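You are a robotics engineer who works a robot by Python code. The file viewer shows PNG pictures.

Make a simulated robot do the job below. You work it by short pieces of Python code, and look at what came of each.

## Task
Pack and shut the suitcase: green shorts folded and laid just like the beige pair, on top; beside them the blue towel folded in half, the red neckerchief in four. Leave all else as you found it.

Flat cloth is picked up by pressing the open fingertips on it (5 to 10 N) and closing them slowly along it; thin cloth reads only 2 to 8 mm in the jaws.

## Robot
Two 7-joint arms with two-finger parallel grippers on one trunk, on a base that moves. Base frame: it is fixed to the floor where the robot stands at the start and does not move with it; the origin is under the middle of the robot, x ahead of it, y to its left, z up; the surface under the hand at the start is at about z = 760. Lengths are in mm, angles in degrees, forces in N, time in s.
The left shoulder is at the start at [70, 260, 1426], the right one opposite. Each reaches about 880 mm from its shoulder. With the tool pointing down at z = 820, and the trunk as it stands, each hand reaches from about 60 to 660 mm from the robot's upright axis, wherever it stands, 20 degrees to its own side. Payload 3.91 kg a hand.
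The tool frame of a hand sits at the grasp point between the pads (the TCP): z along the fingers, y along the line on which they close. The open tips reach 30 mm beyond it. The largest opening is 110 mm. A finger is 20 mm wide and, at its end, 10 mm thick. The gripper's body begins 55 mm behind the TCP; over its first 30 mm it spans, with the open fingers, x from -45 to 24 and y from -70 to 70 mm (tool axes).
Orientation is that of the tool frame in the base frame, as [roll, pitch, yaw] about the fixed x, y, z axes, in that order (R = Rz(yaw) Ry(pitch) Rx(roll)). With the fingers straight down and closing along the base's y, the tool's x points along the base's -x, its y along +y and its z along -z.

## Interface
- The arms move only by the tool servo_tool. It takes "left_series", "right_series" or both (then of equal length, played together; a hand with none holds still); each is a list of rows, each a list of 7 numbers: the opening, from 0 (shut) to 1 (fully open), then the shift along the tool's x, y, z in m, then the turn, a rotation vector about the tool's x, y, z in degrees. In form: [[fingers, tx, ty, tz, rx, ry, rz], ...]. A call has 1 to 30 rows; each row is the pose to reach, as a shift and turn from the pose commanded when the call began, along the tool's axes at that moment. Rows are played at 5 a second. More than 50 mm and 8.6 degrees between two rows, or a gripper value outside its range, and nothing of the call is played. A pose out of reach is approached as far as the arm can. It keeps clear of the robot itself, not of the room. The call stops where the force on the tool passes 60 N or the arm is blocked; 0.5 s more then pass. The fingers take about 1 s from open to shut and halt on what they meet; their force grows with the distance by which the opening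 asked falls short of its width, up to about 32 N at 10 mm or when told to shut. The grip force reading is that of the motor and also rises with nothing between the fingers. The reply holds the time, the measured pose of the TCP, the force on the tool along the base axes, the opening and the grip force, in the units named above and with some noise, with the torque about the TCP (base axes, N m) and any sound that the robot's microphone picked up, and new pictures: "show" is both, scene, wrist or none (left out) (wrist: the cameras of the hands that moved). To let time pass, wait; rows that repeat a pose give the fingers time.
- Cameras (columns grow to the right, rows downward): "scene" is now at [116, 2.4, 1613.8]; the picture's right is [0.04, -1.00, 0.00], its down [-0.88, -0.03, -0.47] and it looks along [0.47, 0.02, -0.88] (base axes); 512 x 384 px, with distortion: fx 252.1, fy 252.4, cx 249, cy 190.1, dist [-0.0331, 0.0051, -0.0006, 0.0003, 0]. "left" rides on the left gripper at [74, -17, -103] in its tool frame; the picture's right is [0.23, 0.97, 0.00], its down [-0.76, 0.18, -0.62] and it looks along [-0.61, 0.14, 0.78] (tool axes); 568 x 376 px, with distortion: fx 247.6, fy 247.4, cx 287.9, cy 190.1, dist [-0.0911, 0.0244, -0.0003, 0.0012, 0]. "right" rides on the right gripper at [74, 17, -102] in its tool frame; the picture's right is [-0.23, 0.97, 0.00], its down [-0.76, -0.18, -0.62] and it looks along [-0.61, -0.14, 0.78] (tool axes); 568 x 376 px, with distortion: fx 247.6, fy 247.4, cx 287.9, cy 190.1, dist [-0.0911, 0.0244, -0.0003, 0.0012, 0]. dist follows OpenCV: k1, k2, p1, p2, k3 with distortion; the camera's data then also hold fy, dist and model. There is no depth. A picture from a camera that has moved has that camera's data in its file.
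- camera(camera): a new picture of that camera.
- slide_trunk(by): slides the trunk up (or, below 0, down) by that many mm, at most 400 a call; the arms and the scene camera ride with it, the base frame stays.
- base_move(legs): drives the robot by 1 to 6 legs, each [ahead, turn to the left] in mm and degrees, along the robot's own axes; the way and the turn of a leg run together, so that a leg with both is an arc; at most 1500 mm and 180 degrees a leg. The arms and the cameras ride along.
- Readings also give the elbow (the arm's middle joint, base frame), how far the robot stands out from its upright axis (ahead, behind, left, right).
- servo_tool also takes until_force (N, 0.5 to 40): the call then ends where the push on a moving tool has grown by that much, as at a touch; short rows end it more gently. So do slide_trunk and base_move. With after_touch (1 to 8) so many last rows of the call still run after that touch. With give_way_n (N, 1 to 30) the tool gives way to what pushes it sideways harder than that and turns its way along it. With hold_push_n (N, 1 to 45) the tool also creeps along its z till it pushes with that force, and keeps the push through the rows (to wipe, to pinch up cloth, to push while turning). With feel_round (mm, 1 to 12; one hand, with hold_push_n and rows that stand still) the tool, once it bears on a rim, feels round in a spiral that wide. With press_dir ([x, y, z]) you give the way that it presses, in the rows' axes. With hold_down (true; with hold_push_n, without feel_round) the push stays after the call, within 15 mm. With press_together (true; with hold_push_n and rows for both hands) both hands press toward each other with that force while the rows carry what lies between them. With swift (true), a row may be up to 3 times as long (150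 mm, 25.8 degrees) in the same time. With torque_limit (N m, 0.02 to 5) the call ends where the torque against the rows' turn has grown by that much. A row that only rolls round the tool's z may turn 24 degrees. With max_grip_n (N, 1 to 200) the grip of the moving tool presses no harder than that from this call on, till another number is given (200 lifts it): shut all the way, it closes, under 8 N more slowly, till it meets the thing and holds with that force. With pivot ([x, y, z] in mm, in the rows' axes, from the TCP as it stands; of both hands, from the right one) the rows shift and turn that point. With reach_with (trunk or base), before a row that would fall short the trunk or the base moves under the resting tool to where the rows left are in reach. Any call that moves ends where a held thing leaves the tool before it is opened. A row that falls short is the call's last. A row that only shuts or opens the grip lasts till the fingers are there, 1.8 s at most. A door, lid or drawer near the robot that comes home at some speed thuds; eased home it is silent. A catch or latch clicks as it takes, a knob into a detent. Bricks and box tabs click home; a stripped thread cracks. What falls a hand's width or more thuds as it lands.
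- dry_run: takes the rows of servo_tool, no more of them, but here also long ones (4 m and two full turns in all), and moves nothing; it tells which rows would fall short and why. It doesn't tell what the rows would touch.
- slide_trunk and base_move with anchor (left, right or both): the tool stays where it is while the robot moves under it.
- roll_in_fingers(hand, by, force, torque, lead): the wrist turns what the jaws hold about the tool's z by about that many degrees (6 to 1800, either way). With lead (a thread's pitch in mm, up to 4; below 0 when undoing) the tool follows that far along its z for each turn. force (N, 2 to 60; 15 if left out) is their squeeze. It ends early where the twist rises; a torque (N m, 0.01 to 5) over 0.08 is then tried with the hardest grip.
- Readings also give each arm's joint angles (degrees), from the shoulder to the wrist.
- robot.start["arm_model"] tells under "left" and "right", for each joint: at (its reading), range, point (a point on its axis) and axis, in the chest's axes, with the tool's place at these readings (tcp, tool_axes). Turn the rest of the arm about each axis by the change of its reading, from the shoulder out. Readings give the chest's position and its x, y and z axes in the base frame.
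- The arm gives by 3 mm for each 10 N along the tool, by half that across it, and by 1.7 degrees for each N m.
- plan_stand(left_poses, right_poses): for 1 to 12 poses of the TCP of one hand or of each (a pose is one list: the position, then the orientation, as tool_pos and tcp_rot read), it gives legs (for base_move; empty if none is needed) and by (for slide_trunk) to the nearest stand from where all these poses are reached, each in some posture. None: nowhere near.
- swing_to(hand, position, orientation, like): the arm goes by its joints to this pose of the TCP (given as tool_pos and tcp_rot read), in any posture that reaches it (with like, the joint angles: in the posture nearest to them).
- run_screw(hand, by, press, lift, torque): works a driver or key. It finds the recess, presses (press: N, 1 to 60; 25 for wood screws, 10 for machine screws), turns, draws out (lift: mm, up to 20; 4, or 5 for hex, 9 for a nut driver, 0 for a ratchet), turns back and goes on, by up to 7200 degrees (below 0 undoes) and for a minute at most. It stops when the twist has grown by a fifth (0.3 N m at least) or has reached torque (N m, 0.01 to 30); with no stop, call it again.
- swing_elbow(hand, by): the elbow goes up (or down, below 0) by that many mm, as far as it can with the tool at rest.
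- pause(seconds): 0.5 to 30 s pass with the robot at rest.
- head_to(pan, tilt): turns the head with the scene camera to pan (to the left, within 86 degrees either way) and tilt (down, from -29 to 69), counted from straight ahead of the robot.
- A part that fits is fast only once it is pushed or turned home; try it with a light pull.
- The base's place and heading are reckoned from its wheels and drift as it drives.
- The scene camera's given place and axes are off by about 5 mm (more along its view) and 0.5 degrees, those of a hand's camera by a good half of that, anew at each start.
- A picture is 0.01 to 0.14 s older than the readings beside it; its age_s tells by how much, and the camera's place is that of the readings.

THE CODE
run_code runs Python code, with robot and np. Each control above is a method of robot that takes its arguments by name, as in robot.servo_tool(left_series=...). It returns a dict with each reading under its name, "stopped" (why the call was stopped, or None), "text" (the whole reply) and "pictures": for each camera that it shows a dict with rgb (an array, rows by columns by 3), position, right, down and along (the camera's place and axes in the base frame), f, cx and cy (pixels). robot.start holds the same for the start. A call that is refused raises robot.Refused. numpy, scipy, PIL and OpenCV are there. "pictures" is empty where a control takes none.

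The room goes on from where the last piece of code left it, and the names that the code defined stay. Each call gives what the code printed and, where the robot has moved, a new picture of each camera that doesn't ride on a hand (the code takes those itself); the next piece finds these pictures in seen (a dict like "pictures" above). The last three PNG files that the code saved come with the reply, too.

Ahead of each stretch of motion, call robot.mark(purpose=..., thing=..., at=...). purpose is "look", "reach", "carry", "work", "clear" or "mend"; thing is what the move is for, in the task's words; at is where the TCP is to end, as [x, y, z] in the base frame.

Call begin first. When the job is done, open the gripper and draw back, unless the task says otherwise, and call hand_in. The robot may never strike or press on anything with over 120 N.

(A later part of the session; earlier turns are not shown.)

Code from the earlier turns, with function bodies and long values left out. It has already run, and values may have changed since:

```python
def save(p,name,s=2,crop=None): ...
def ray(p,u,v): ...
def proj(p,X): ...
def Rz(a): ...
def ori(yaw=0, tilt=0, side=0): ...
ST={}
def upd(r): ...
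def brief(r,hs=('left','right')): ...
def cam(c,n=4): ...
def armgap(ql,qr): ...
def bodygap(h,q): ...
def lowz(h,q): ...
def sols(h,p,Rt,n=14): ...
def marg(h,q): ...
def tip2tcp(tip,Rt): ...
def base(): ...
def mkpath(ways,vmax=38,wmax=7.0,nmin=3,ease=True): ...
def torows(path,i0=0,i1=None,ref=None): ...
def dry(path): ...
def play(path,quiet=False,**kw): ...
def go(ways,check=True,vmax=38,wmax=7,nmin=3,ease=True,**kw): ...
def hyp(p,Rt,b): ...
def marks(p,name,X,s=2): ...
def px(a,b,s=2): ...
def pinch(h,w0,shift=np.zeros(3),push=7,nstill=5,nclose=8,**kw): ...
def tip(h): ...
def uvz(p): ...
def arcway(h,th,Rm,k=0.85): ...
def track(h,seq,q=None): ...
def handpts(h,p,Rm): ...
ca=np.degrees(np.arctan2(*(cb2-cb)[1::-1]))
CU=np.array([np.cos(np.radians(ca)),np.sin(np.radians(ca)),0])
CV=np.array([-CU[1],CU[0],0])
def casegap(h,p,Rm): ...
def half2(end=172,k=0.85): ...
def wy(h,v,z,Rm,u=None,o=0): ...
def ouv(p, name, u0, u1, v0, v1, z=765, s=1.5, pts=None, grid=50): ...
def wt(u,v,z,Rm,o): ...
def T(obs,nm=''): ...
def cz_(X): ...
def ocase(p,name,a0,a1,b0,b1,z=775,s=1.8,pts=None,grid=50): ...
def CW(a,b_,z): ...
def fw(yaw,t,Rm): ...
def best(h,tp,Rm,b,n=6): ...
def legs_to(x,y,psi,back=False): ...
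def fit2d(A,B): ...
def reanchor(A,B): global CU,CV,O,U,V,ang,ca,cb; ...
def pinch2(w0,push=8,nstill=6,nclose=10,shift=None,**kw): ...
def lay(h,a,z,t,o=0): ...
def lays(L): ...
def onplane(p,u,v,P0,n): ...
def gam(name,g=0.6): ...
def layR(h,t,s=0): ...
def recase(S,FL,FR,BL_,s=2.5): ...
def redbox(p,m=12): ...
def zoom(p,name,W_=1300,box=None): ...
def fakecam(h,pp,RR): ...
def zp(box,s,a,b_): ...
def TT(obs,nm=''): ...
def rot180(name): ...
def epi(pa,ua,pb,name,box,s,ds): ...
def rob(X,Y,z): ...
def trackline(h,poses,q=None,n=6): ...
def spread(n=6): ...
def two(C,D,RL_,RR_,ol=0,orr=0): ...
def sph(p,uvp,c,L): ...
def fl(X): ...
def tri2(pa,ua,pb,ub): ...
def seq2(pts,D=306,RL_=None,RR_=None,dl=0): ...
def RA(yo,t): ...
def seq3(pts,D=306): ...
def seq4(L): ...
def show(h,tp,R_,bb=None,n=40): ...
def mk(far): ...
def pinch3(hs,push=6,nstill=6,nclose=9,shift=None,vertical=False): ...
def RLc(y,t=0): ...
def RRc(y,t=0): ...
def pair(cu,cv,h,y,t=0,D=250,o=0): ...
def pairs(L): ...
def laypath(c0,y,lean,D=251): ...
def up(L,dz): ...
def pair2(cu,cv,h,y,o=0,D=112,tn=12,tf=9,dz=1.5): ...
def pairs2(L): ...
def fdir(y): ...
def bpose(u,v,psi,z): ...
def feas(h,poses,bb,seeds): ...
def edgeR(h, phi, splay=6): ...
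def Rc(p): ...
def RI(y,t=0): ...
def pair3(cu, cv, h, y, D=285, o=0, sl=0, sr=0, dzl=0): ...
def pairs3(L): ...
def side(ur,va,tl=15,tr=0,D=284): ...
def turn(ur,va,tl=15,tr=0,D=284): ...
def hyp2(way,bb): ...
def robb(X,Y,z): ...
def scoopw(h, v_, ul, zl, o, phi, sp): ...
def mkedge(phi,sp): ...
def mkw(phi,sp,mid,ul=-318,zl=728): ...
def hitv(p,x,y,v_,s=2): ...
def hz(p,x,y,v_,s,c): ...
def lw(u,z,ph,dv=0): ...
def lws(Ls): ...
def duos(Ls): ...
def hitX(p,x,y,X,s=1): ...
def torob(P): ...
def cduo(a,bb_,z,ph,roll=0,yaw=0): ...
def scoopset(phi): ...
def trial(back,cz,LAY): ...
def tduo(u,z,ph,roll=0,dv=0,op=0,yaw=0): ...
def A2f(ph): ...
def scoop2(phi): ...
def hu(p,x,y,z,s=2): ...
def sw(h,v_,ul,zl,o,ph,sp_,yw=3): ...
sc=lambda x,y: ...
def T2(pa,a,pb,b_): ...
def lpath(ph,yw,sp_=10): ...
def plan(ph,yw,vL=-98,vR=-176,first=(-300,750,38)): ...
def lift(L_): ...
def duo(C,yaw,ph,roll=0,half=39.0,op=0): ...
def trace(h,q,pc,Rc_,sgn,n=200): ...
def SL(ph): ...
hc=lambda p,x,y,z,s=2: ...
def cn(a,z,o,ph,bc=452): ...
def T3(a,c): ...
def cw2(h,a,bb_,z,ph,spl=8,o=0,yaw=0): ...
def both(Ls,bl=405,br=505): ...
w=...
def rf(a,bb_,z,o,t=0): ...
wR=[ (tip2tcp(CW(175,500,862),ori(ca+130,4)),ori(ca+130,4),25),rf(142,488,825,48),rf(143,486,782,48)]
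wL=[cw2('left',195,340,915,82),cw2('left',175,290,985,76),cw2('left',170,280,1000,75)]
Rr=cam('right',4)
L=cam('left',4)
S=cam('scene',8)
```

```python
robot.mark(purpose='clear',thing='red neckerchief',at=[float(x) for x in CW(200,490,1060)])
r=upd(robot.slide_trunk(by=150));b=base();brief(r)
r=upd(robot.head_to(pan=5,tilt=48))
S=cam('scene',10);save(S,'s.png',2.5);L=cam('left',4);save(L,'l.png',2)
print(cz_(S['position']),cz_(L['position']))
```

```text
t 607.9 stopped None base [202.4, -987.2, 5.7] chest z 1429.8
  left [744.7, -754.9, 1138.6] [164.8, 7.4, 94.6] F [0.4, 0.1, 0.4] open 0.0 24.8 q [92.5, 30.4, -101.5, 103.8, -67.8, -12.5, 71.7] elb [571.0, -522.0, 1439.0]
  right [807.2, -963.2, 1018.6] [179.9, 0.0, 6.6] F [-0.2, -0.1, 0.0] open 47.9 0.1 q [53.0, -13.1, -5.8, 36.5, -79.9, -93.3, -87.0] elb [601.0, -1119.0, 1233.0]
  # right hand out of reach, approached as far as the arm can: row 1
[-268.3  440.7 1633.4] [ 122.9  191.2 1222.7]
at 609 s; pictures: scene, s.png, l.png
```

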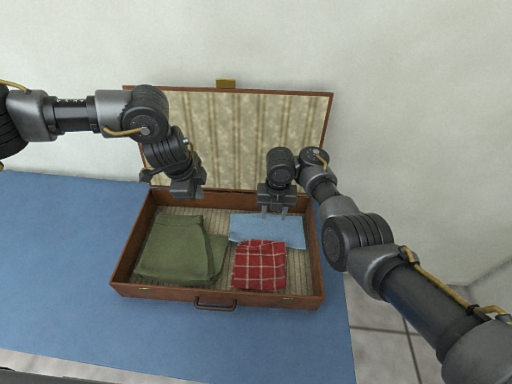

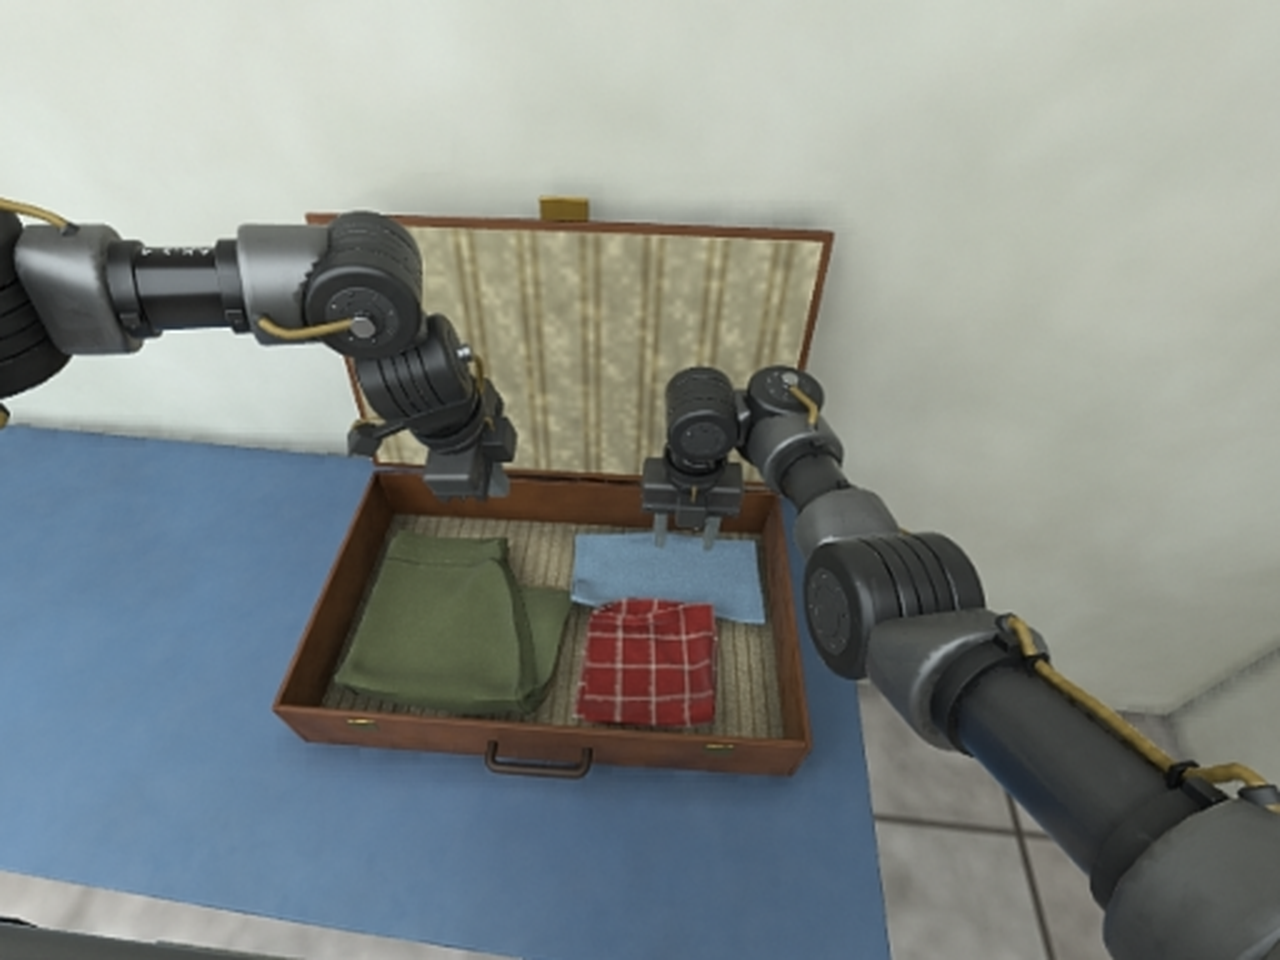

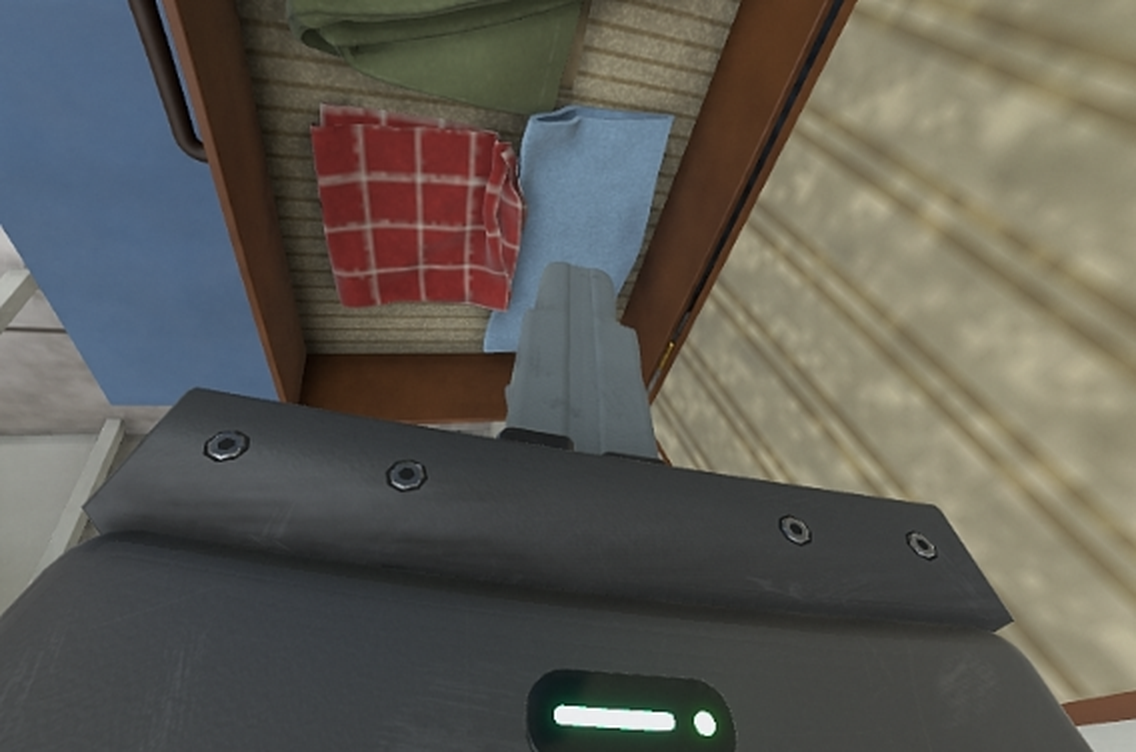

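```python
print([ (k,v) for k,v in ST.items() if 'trunk' in k])
ocase(S,'o.png',-30,420,-20,680,z=780,s=1.8)
save(S,'s.png',12,crop=(200,68,255,102))
def hitb(p,x,y,bb_,s=2.5):
    d=ray(p,*px(x,y,s));c=np.array(p['position']);t=(bb_-cz_(c)[1])/(-(d@CV));return np.round(cz_(c+t*d),1).tolist()
print('rim',[hc(S,*q,874,2.5) for q in [(273,708),(810,745),(376,472)]])
print('lid TL',hitb(S,306,214,0),'TR',hitb(S,833,232,652),'BL',hitb(S,374,463,0))
Rr=cam('right',4);save(Rr,'r.png',2)
```

```text
[('trunk travel left (down, up)', [-940.0, 0.0])]
rim [[-1.9, -0.3, 874.0], [1.2, 650.3, 874.0], [388.7, 0.4, 874.0]]
lid TL [461.8, 0.0, 1270.5] TR [481.8, 652.0, 1262.8] BL [393.8, 0.0, 889.9]
at 609 s; pictures: o.png, s.png, r.png
```

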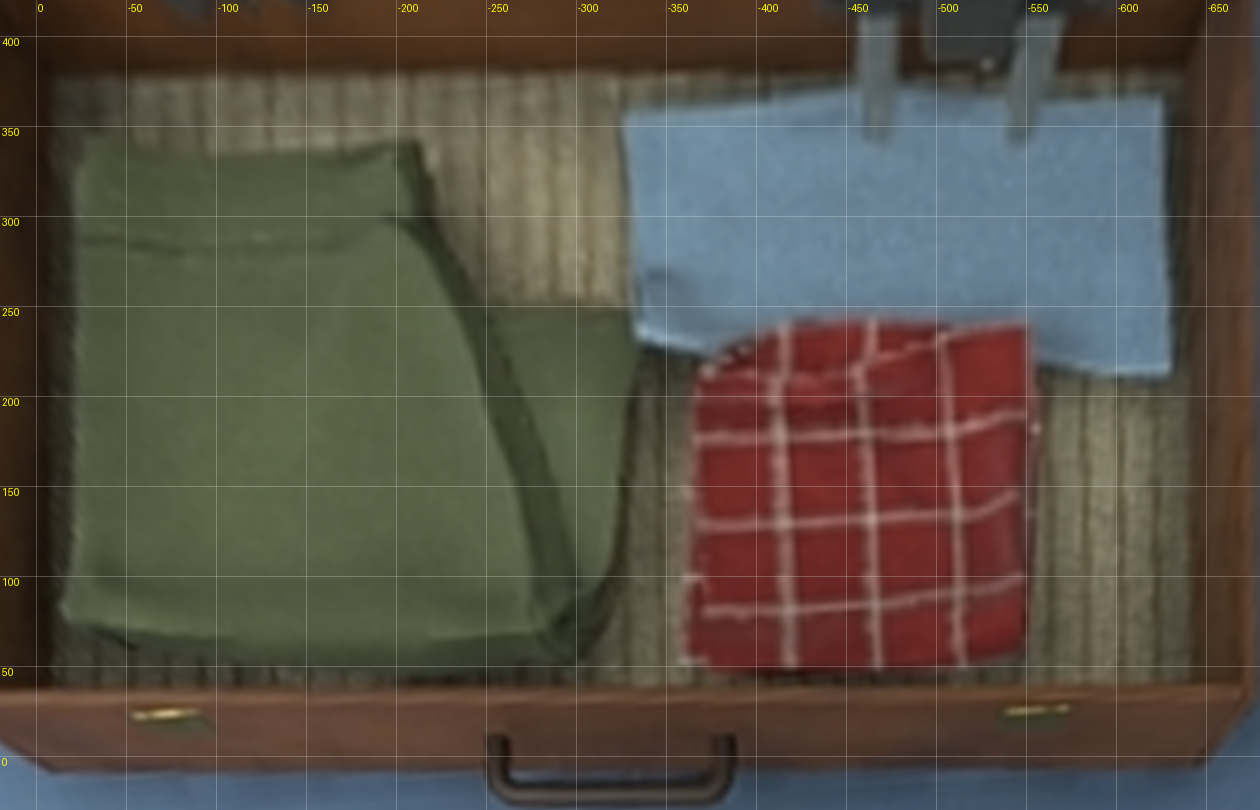

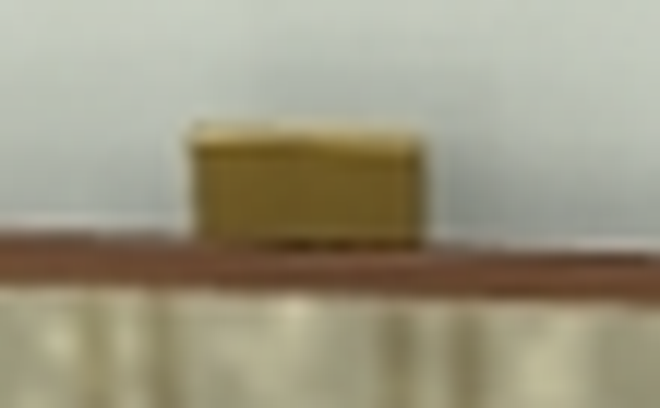

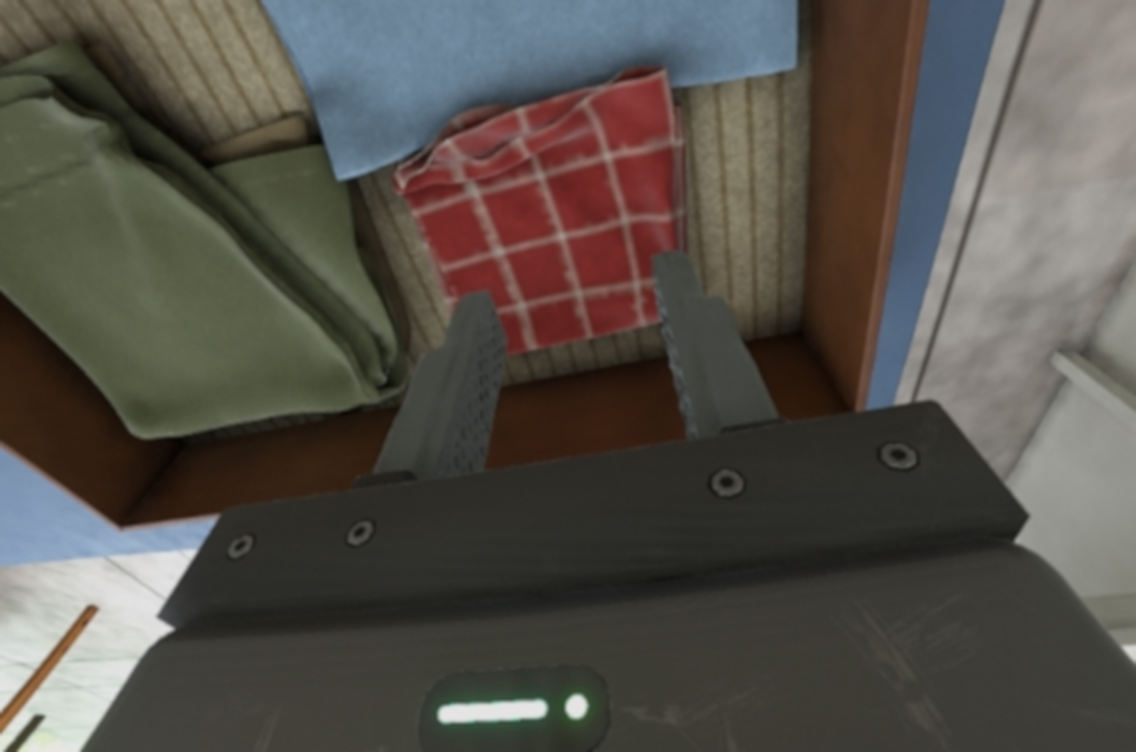

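```python
L=cam('left',10);Rr=cam('right',10)
save(L,'l.png',9,crop=(215,45,295,165));save(Rr,'r.png',6,crop=(180,20,360,130));save(S,'s.png',12,crop=(222,228,298,296))
```

```text
at 609 s; pictures: l.png, r.png, s.png
```

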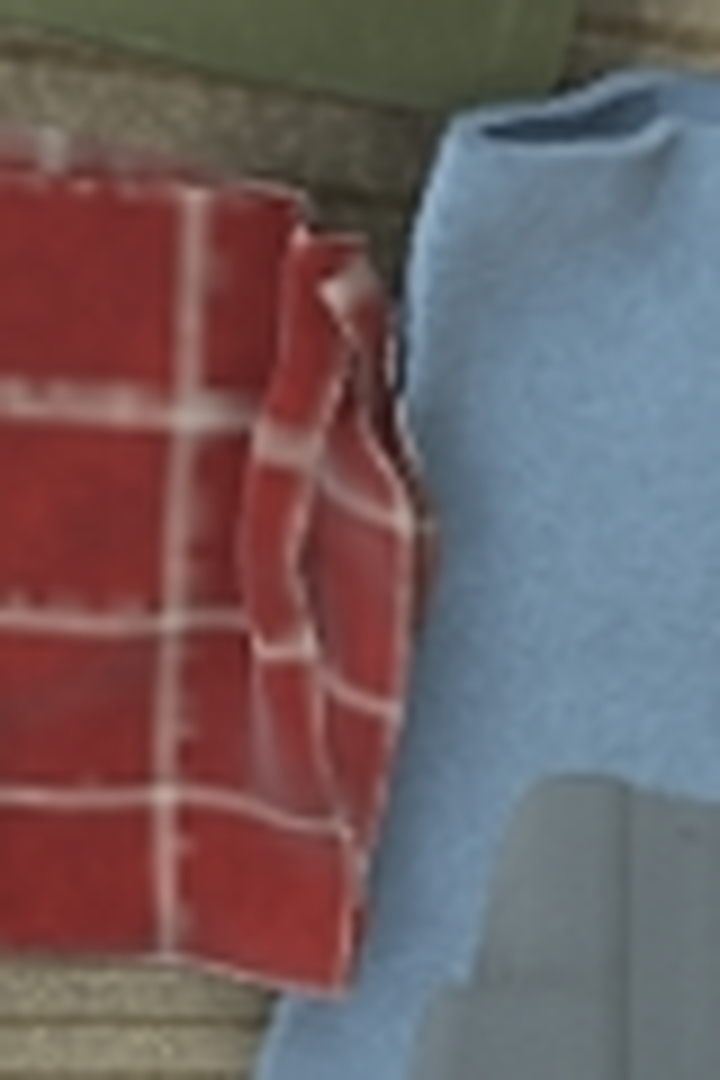

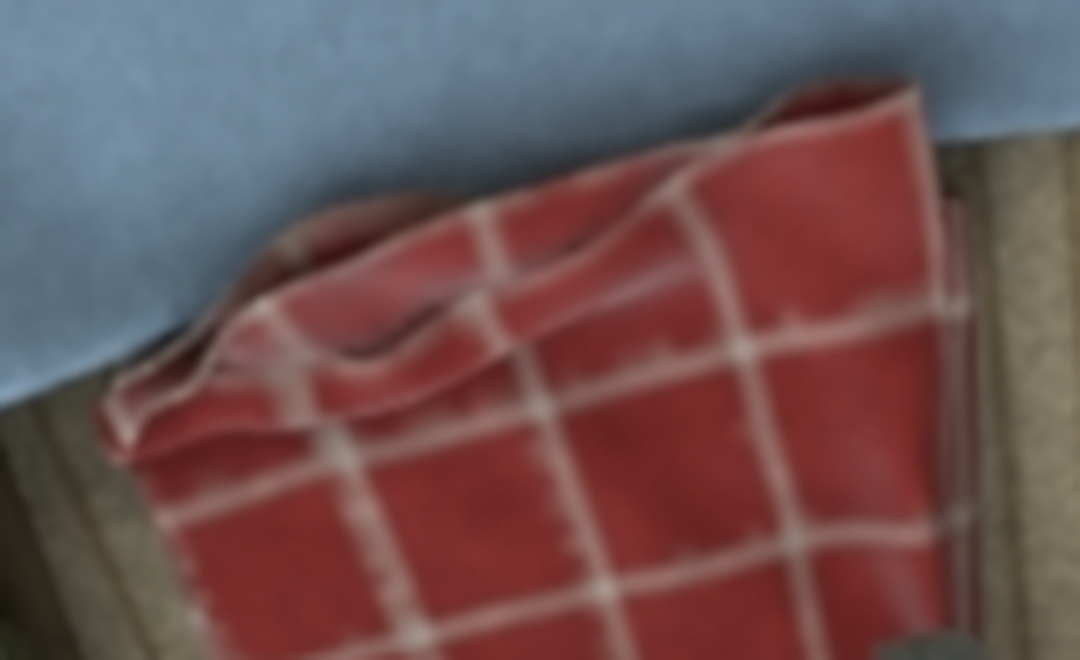

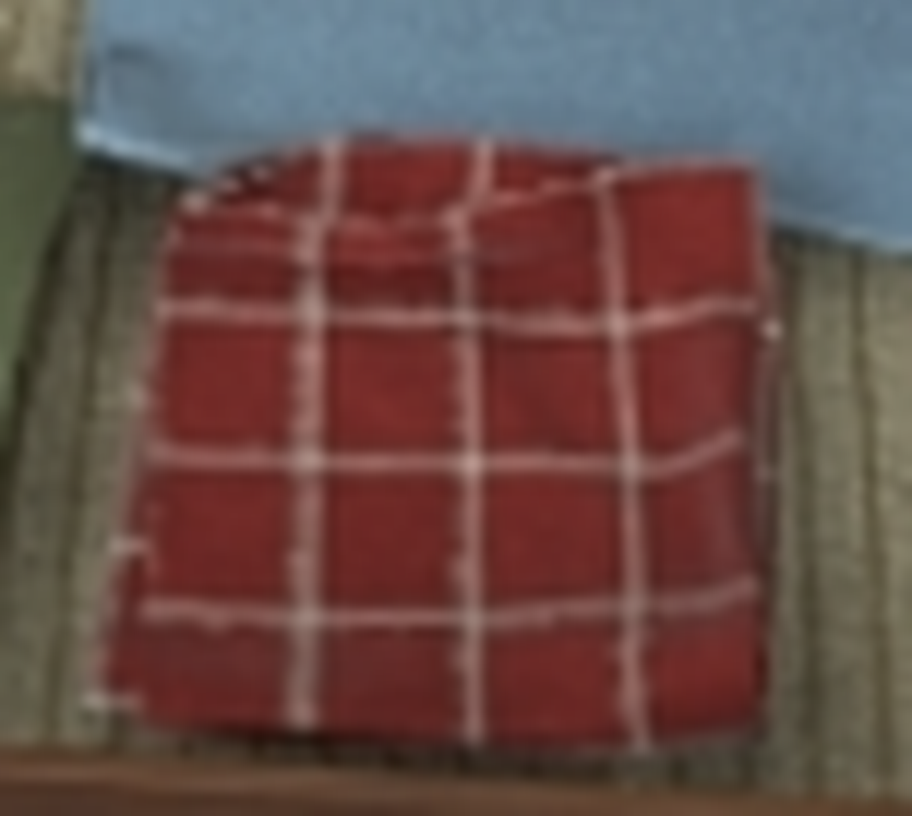

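```python
HA,HZ=397.,880.
def oncyl(p,x,y,R_):
    d=ray(p,x,y);c=np.array(p['position']);ts=np.linspace(300,1100,3201);P=np.array([cz_(c+t*d) for t in ts[::4]]);
    e=np.hypot(P[:,0]-HA,P[:,2]-HZ)-R_;k=np.where(np.diff(np.sign(e))!=0)[0];return [P[i].round(1).tolist() for i in k]
def onlid(p,x,y,th,off=0):
    n=-np.sin(np.radians(th))*CU+np.cos(np.radians(th))*np.array([0,0,-1.]);d=ray(p,x,y);c=np.array(p['position']);H=CW(HA,325,HZ)+off*n
    P=cz_(c+((H-c)@n)/(d@n)*d);return np.round([*P,np.hypot(P[0]-HA,P[2]-HZ)],1).tolist()
zz=lambda x,y:px(x+2400,y+816,12)
for th in (99,100,101):
    print(th,[onlid(S,*zz(*q),th) for q in [(190,148),(425,155),(195,238),(425,246)]],onlid(S,*px(306,217,2.5),th),onlid(S,*px(833,235,2.5),th))
def fork(th,ph,o,d=25,Rt=428,side=0,bb_=325,h='left',spl=0):
    # tab edge at lid angle th; it lies d behind the tips, 'side' mm toward the upper finger from the jaws' middle
    E=np.array([HA-Rt*np.cos(np.radians(th)),HZ+Rt*np.sin(np.radians(th))]);a_=np.radians(ph)
    f=np.array([np.cos(a_),-np.sin(a_)]);n=np.array([np.sin(a_),np.cos(a_)]);T_=E+d*f-side*n
    return cw2(h,T_[0],bb_,T_[1],ph,spl,o)
b=base()
def lidpath(p0,p1): 
    return [cw2('left',280,300,1330,p0,0,40),fork(100,p0,50,-25),fork(100,p0,50)]+[fork(th,np.interp(th,[0,100],[p1,p0]),40) for th in range(90,-1,-10)]
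for fw_,dh in [(0,0),(50,0),(0,-20),(40,-20)]:
    f_=Rz(b[2])@[1,0,0];bb=(b[0]+fw_*f_[0],b[1]+fw_*f_[1],b[2]+dh,b[3])
    for p0,p1 in [(60,40),(50,40),(40,30),(50,20)]:
        w={'left':[hyp2(q,bb) for q in lidpath(p0,p1)]};p=mkpath(w,45);print(fw_,dh,p0,p1,len(p['left']),dry(p)[:125])
```

```text
99 [[462.9, 295.0, 1296.0, 421.2], [462.9, 353.4, 1296.4, 421.6], [459.5, 294.9, 1274.6, 399.5], [459.5, 353.1, 1274.7, 399.6]] [458.5, 0.6, 1268.3, 393.1] [458.8, 646.5, 1270.4, 395.3]
100 [[469.8, 293.6, 1292.9, 419.3], [469.9, 352.6, 1293.2, 419.6], [466.0, 293.6, 1271.4, 397.4], [466.0, 352.3, 1271.5, 397.5]] [464.9, -3.3, 1265.0, 390.9] [465.3, 648.3, 1267.2, 393.2]
101 [[476.6, 292.3, 1289.7, 417.4], [476.7, 351.8, 1290.0, 417.7], [472.5, 292.3, 1268.2, 395.5], [472.5, 351.5, 1268.3, 395.6]] [471.2, -7.1, 1261.9, 389.0] [471.6, 650.1, 1264.0, 391.2]
0 0 60 40 36 left hand would fall short: row 10, 11, 12, 13, 24, 25, 26, 27, 28, 29, 30 (row 10: joint 3 at its end (1 is at the shoulder)
0 0 50 40 36 left hand would fall short: row 23, 24, 25, 26, 27, 28, 29, 30 (row 23: joint 2, 3, 5, 7 at its end (1 is at the shoulder); s
0 0 40 30 35 left hand would fall short: row 22, 23, 24, 25, 26, 27, 28, 29, 30 (row 22: joint 3, 5 at its end (1 is at the shoulder); sho
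0 0 50 20 36 left hand would fall short: row 22, 23, 24, 25, 26, 27, 28, 29, 30 (row 22: the arm would meet the robot's body; short by 22.
50 0 60 40 37 left hand would fall short: row 23, 24, 25, 26, 27, 28, 29, 30 (row 23: joint 2, 4 at its end (1 is at the shoulder); short b
50 0 50 40 37 left hand would fall short: row 22, 23, 24, 25, 26, 27, 28, 29, 30 (row 22: joint 4, 5 at its end (1 is at the shoulder); sho
50 0 40 30 35 left hand would fall short: row 22, 23, 24, 25, 26, 27, 28, 29, 30 (row 22: the arm would meet the robot's body; short by 57.
50 0 50 20 37 left hand would fall short: row 20, 21, 22, 23, 24, 25, 26, 27, 28, 29, 30 (row 20: joint 5, 7 at its end (1 is at the should
0 -20 60 40 39 left hand would fall short: row 21, 22, 23, 24, 25, 26, 27, 28, 29, 30 (row 21: joint 3, 4 at its end (1 is at the shoulder);
0 -20 50 40 38 left hand would fall short: row 21, 22, 23, 24, 25, 26, 27, 28, 29, 30 (row 21: joint 3, 4 at its end (1 is at the shoulder);
0 -20 40 30 38 left hand would fall short: row 20, 21, 22, 23, 24, 25, 26, 27, 28, 29, 30 (row 20: joint 4 at its end (1 is at the shoulder)
0 -20 50 20 39 left hand would fall short: row 20, 21, 22, 23, 24, 25, 26, 27, 28, 29, 30 (row 20: joint 3, 4 at its end (1 is at the should
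40 -20 60 40 39 left hand would fall short: row 19, 20, 21, 22, 23, 24, 25, 26, 27, 28, 29, 30 (row 19: joint 3, 4 at its end (1 is at the sh
40 -20 50 40 39 left hand would fall short: row 19, 20, 21, 22, 23, 24, 25, 26, 27, 28, 29, 30 (row 19: joint 3, 4 at its end (1 is at the sh
40 -20 40 30 39 left hand would fall short: row 19, 20, 21, 22, 23, 24, 25, 26, 27, 28, 29, 30 (row 19: joint 3, 4 at its end (1 is at the sh
40 -20 50 20 39 left hand would fall short: row 19, 20, 21, 22, 23, 24, 25, 26, 27, 28, 29, 30 (row 19: joint 3, 4 at its end (1 is at the sh
at 609 s; pictures: scene
```

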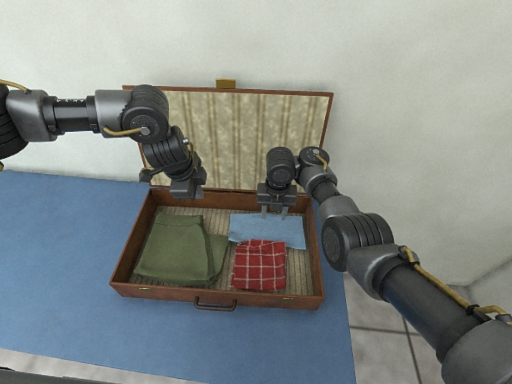

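```python
print('table far edge',[hc(S,*q,760,2.5) for q in [(10,425),(150,437),(350,456)]])
print('floor line',[hc(S,*q,0,2.5) for q in [(868,680),(1125,708),(1165,712)]])
save(S,'s.png',6,crop=(330,250,500,310))
b=base();f_=Rz(b[2])@[1,0,0]
def fork(th,ph,o,d=16,Rt=420,side=0,bb_=324,h='left',spl=0):
    E=np.array([HA-Rt*np.cos(np.radians(th)),HZ+Rt*np.sin(np.radians(th))]);a_=np.radians(ph)
    f=np.array([np.cos(a_),-np.sin(a_)]);n=np.array([np.sin(a_),np.cos(a_)]);T_=E+d*f-side*n
    return cw2(h,T_[0],bb_,T_[1],ph,spl,o)
for p0 in (52,55,58):
  for back,p1 in [(150,35),(150,45),(200,30),(200,40)]:
    bb=(b[0]-back*f_[0],b[1]-back*f_[1],b[2],b[3]);th0=np.degrees(np.arccos((back-73)/420))
    w=[cw2('left',300,310,1330,p0,0,40),fork(100,p0,45,-30),fork(100,p0,45)]+[hyp2(fork(th,np.interp(th,[0,th0],[p1,p0]),36),bb) for th in np.linspace(th0,0,9)[1:]]
    p=mkpath({'left':w},45);print(p0,back,p1,len(p['left']),dry(p)[:125])
```

```text
table far edge [[557.3, -861.7, 760.0], [545.2, -548.5, 760.0], [524.0, -129.1, 760.0]]
floor line [[496.0, 1072.0, 0.0], [456.6, 1754.5, 0.0], [451.2, 1860.0, 0.0]]
52 150 35 31 every row is in reach
52 150 45 30 every row is in reach
52 200 30 29 every row is in reach
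52 200 40 29 every row is in reach
55 150 35 31 every row is in reach
55 150 45 31 every row is in reach
55 200 30 29 left hand would fall short: row 13 (row 13: the arm is stretched; short by 7.0 mm and 0.0 degrees; another posture of the arm
55 200 40 29 left hand would fall short: row 13 (row 13: the arm is stretched; short by 5.0 mm and 0.0 degrees; another posture of the arm
58 150 35 31 left hand would fall short: row 12, 13, 14 (row 12: joint 3 at its end (1 is at the shoulder); short by 12.0 mm and 0.0 degre
58 150 45 31 left hand would fall short: row 12, 13, 14 (row 12: joint 3 at its end (1 is at the shoulder); short by 12.0 mm and 0.0 degre
58 200 30 29 left hand would fall short: row 12, 13, 14 (row 12: joint 3 at its end (1 is at the shoulder); short by 20.0 mm and 0.0 degre
58 200 40 29 left hand would fall short: row 12, 13, 14 (row 12: joint 3 at its end (1 is at the shoulder); short by 20.0 mm and 0.0 degre
at 609 s; pictures: scene, s.png
```

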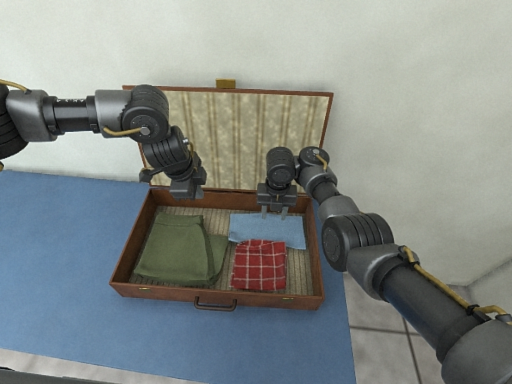

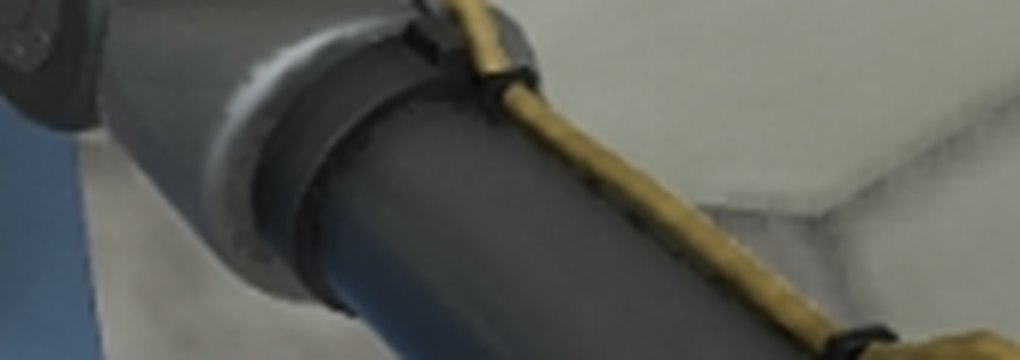

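```python
p0=54
Rp=ori(ca+180,-35)
wR=[(tip2tcp(CW(90,560,1010),ori(ca+180,-15)),ori(ca+180,-15),48),(tip2tcp(CW(-10,690,1000),ori(ca+180,-30)),ori(ca+180,-30),48),(tip2tcp(CW(-70,760,960),Rp),Rp,48)]
print(np.round(Rp[:,2],2))
wL=[cw2('left',230,300,1250,66,4,25),cw2('left',350,320,1340,57,0,50),fork(100,p0,54,-42)]
p=mkpath({'left':wL,'right':wR},30);print(len(p['left']),dry(p)[:200])
print([tuple(int(x) for x in cz_(q[0]+30*q[1][:,2])) for q in p['left']])
robot.mark(purpose='reach',thing='suitcase lid',at=[float(x) for x in wL[-1][0]])
r=go({'left':wL,'right':wR},vmax=30)
L=cam('left',6);save(L,'l.png',2);S=cam('scene',8);save(S,'s.png',2.5)
print(cz_(tip('left')),cz_(tip('right')))
```

```text
[ 0.57  0.07 -0.82]
17 right hand would fall short: row 2, 3, 4, 5, 6, 7, 8, 9, 10, 11, 12, 13, 14, 15, 16, 17 (row 2: the arm would meet the robot's body; short by 15.0 mm and 2.0 degrees; another posture of the arm reache
[(172, 281, 1121), (178, 284, 1143), (188, 288, 1172), (199, 292, 1198), (212, 295, 1222), (225, 299, 1243), (240, 302, 1263), (257, 305, 1283), (276, 309, 1302), (296, 312, 1319), (318, 316, 1332), (340, 319, 1339), (363, 321, 1340), (388, 322, 1339), (414, 323, 1335), (435, 323, 1330), (445, 324, 1327)]
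NOT MOVED: right hand would fall short: row 2, 3, 4, 5, 6, 7, 8, 9, 10, 11, 12, 13, 14, 15, 16, 17 (row 2: the arm would meet the robot's body; short by 15.0 mm and 2.0 degrees; another posture of the arm reaches the last pose; with reach_with the robot looks for a place from which the rows are in reach)
[ 169.6  280.4 1110.6] [200.1 490.2 989.3]
at 609 s; pictures: scene, l.png, s.png
```

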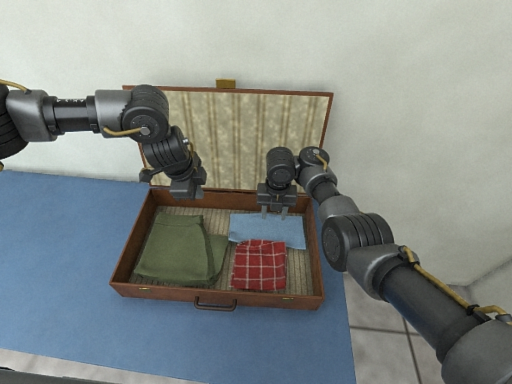

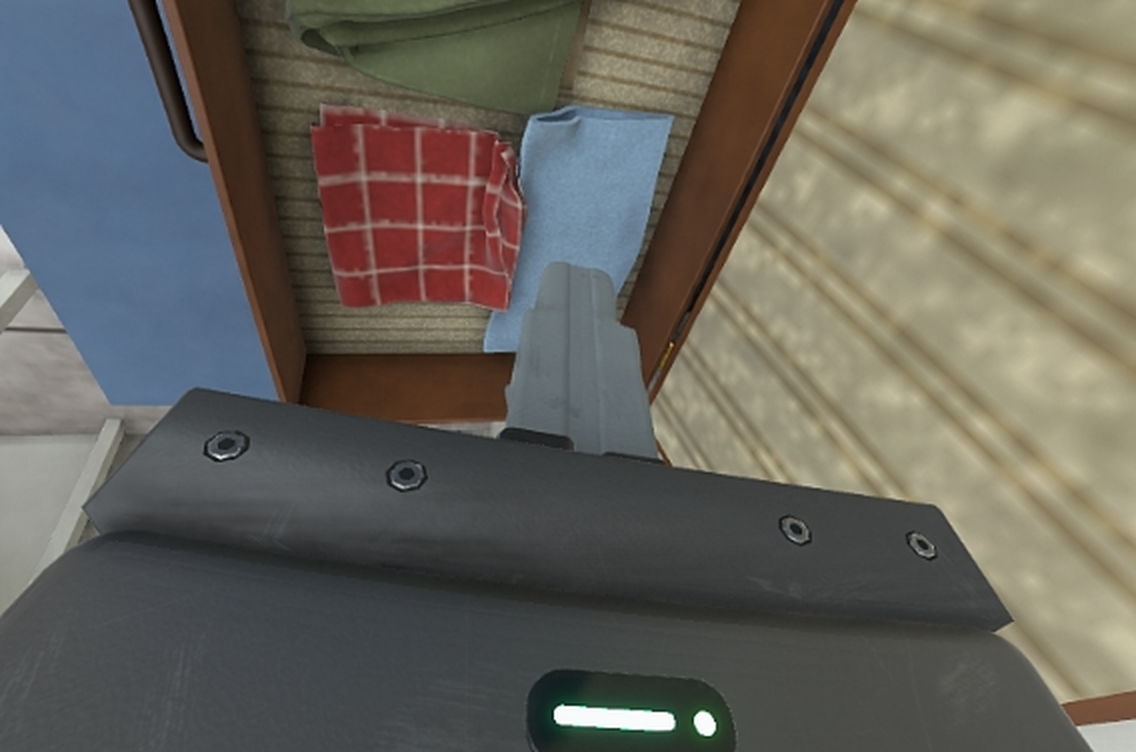

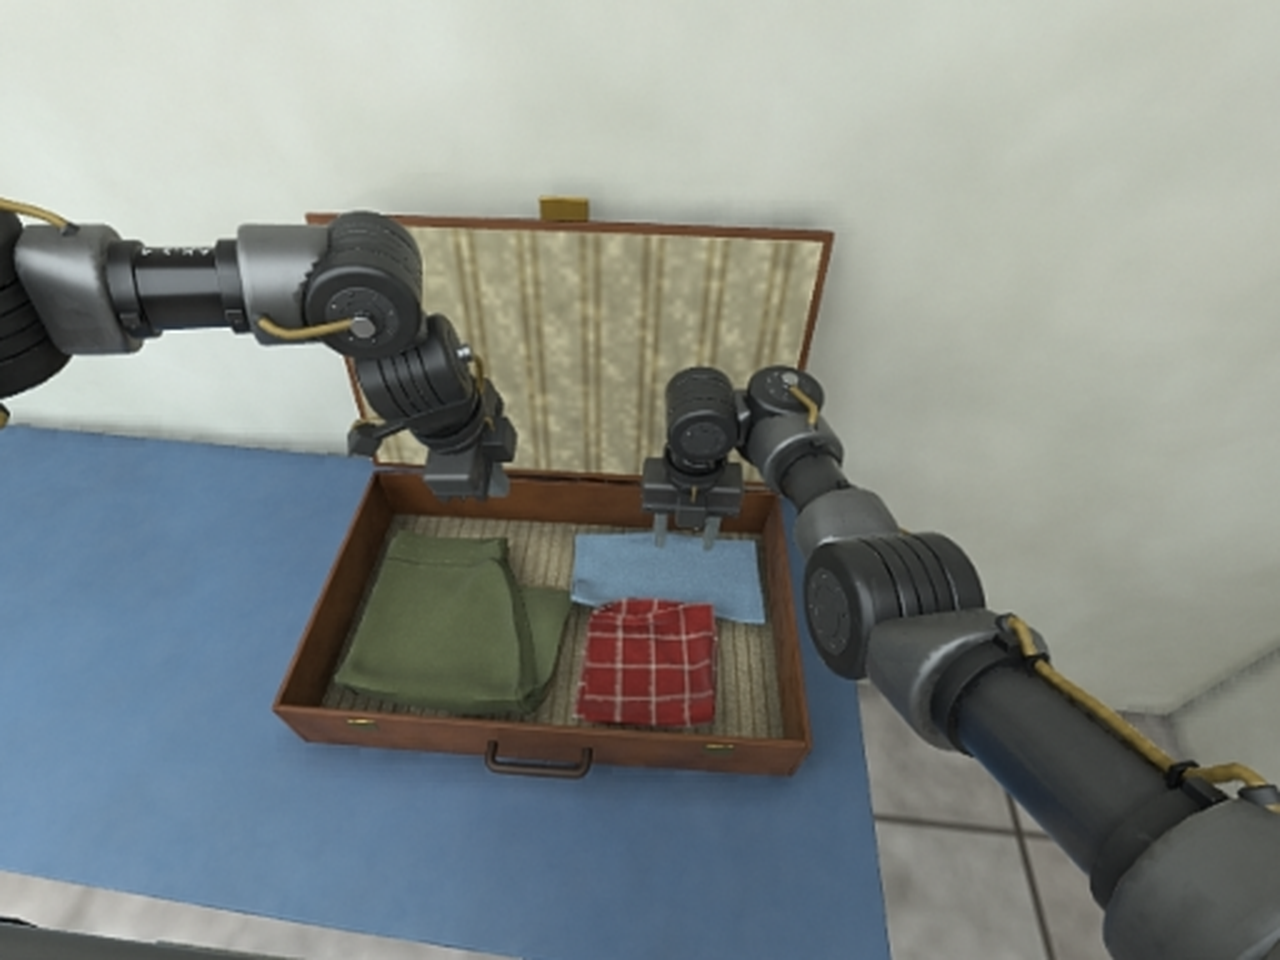

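```python
def rw(a,bb_,z,yw,t): 
    R_=fw(ca,t,ori(ca+180+yw,0));return (tip2tcp(CW(a,bb_,z),R_),R_,48)
cands={'tilt':[rw(190,540,1000,0,25),rw(100,660,990,0,45),rw(0,790,960,0,55)],
'yaw-':[rw(170,560,1000,-25,15),rw(90,680,990,-45,30),rw(0,790,960,-60,45)],
'yaw+':[rw(170,560,1000,25,15),rw(90,680,990,45,30),rw(0,790,960,60,45)],
'side':[rw(200,600,1000,0,10),rw(150,720,990,0,25),rw(80,810,970,0,40)]}
for k,v in cands.items():
    print(k,dry(mkpath({'left':wL,'right':v},30))[:170])
```

```text
tilt every row is in reach
yaw- right hand would fall short: row 3, 4, 5, 6, 7, 8, 9, 10, 11, 12, 13, 14, 15, 16, 17, 18 (row 3: the arm would meet the robot's body; short by 5.0 mm and 2.0 degrees; ano
yaw+ right hand would fall short: row 3, 4, 5, 6, 7, 8, 9, 10, 11, 12, 13, 14, 15, 16, 17, 18 (row 3: the arm would meet the robot's body; short by 4.0 mm and 2.0 degrees; ano
side right hand would fall short: row 14, 15, 16, 17 (row 14: the arm would meet the robot's body; short by 18.0 mm and 2.0 degrees; another posture of the arm reaches the las
at 609 s; pictures: scene
```

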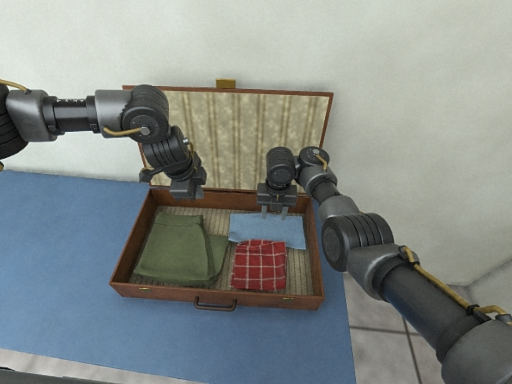

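```python
robot.mark(purpose='reach',thing='suitcase lid',at=[float(x) for x in wL[-1][0]])
r=go({'left':wL,'right':cands['tilt']},vmax=30)
L=cam('left',6);save(L,'l.png',2);S=cam('scene',8);save(S,'s.png',2.5)
print(cz_(tip('left')),cz_(tip('right')),cz_(L['position']))
print([np.round(np.array(proj(L,CW(HA+420*np.cos(np.radians(80)),bb_,HZ+420*np.sin(np.radians(80)))))*2) for bb_ in (294,353)])
```

```text
t 613.9 stopped None base [202.4, -987.2, 5.7] chest z 1429.9
  left [1014.2, -769.8, 1350.9] [144.1, 0.3, 96.7] F [1.2, 0.2, 0.6] open 52.9 0.0 q [105.4, -10.9, -139.5, 15.8, -52.4, 33.1, 48.5] elb [616.0, -775.0, 1505.0]
  right [618.8, -1286.5, 977.7] [-179.7, -55.2, 6.4] F [1.1, 0.7, 1.4] open 47.9 0.0 q [27.8, 58.0, -109.8, 121.4, 70.8, -43.0, -139.9] elb [425.0, -1533.0, 1226.0]
  # left joints allow a turn about the tool's z of: [230.0, -120.0]
  # right joints allow a turn about the tool's z of: [310.0, -30.0]
  rows 20 err {'left': [0.3, 1.7, -1.0], 'right': [0.5, -0.0, 0.5]}
[ 445.7  322.4 1326.6] [6.000e-01 7.900e+02 9.606e+02] [ 355.8  249.8 1423.6]
[array([[593., 167.]]), array([[557., 313.]])]
at 614 s; pictures: scene, l.png, s.png
```

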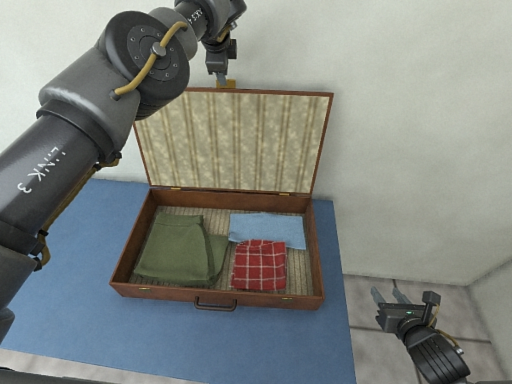

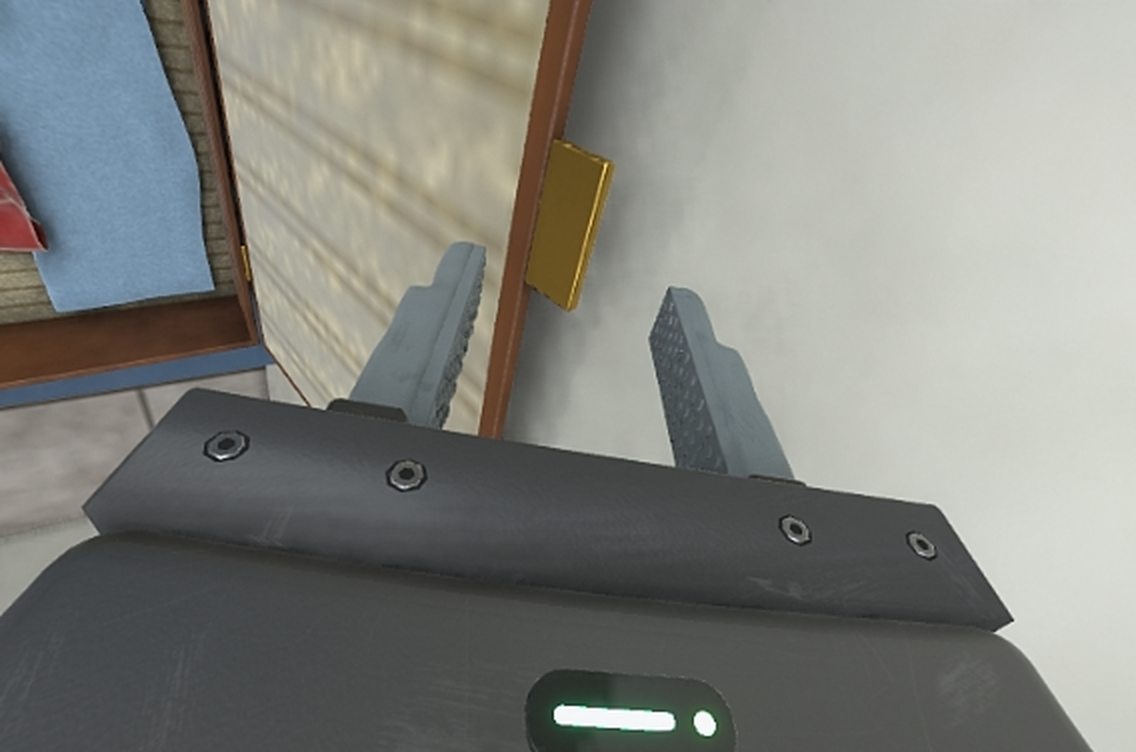

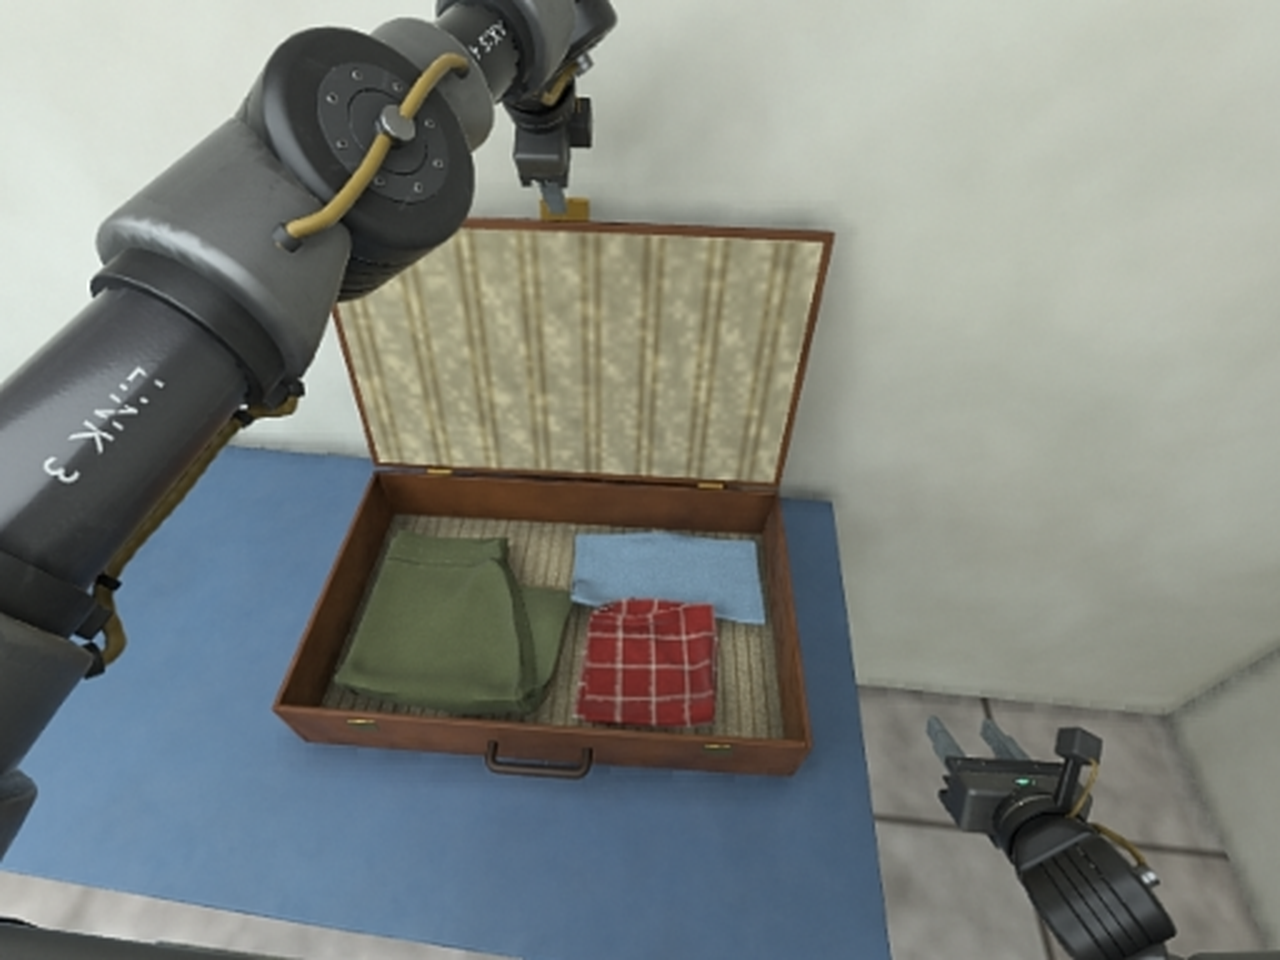

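```python
def TC(pa,a,pb,c):
    q=tri2(pa,a,pb,c);P=cz_(q[0]);return np.round([*P,np.hypot(P[0]-HA,P[2]-HZ),np.degrees(np.arctan2(P[2]-HZ,HA-P[0]))],1).tolist(),round(float(q[1]),1)
print('tab tip L',TC(L,px(606,162,2),S,zz(190,146)));print('tab tip R',TC(L,px(567,308,2),S,zz(425,153)))
print('base L',TC(L,px(556,140,2),S,zz(195,238)));print('base R',TC(L,px(526,284,2),S,zz(425,246)))
print('hinge',TC(L,px(244,246,2),S,px(699,485,2.5)),TC(L,px(249,281,2),S,px(723,486,2.5)))
print('rim corner BR',TC(L,px(259,346,2),S,px(779,493,2.5)))
print('rim',[hc(S,*q,874,2.5) for q in [(273,708),(810,745),(376,472),(779,493)]])
save(L,'l.png',9,crop=(250,55,330,170))
```

```text
tab tip L ([476.6, 292.3, 1291.1, 418.7, 101.0], 1.5)
tab tip R ([475.3, 351.7, 1292.0, 419.4, 100.8], 1.0)
base L ([470.1, 292.5, 1269.8, 396.6, 100.6], 0.5)
base R ([468.4, 351.7, 1270.9, 397.4, 100.4], 0.6)
hinge ([396.4, 521.9, 876.2, 3.8, -81.0], 4.2) ([394.5, 560.2, 879.7, 2.5, -6.8], 2.7)
rim corner BR ([391.9, 650.1, 874.0, 7.9, -49.6], 1.3)
rim [[-1.7, -0.6, 874.0], [1.6, 650.1, 874.0], [388.9, 0.0, 874.0], [392.5, 650.6, 874.0]]
at 614 s; pictures: l.png
```

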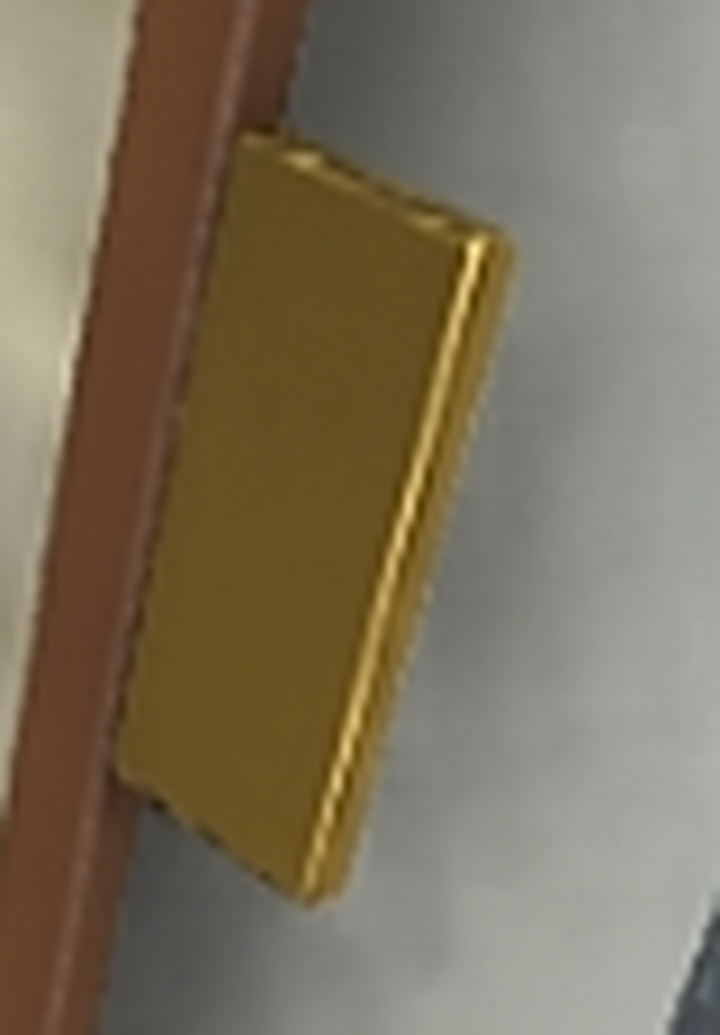

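```python
import inspect
print(HA,HZ)
print(base(), tip('left'), cz_(tip('left')))
```

```text
397.0 880.0
(202.4, -987.2, 5.7, 1429.9) [1031.68587967 -767.87399664 1326.5990839 ] [ 445.7  322.4 1326.6]
at 614 s; pictures: none, as the robot has not moved
```

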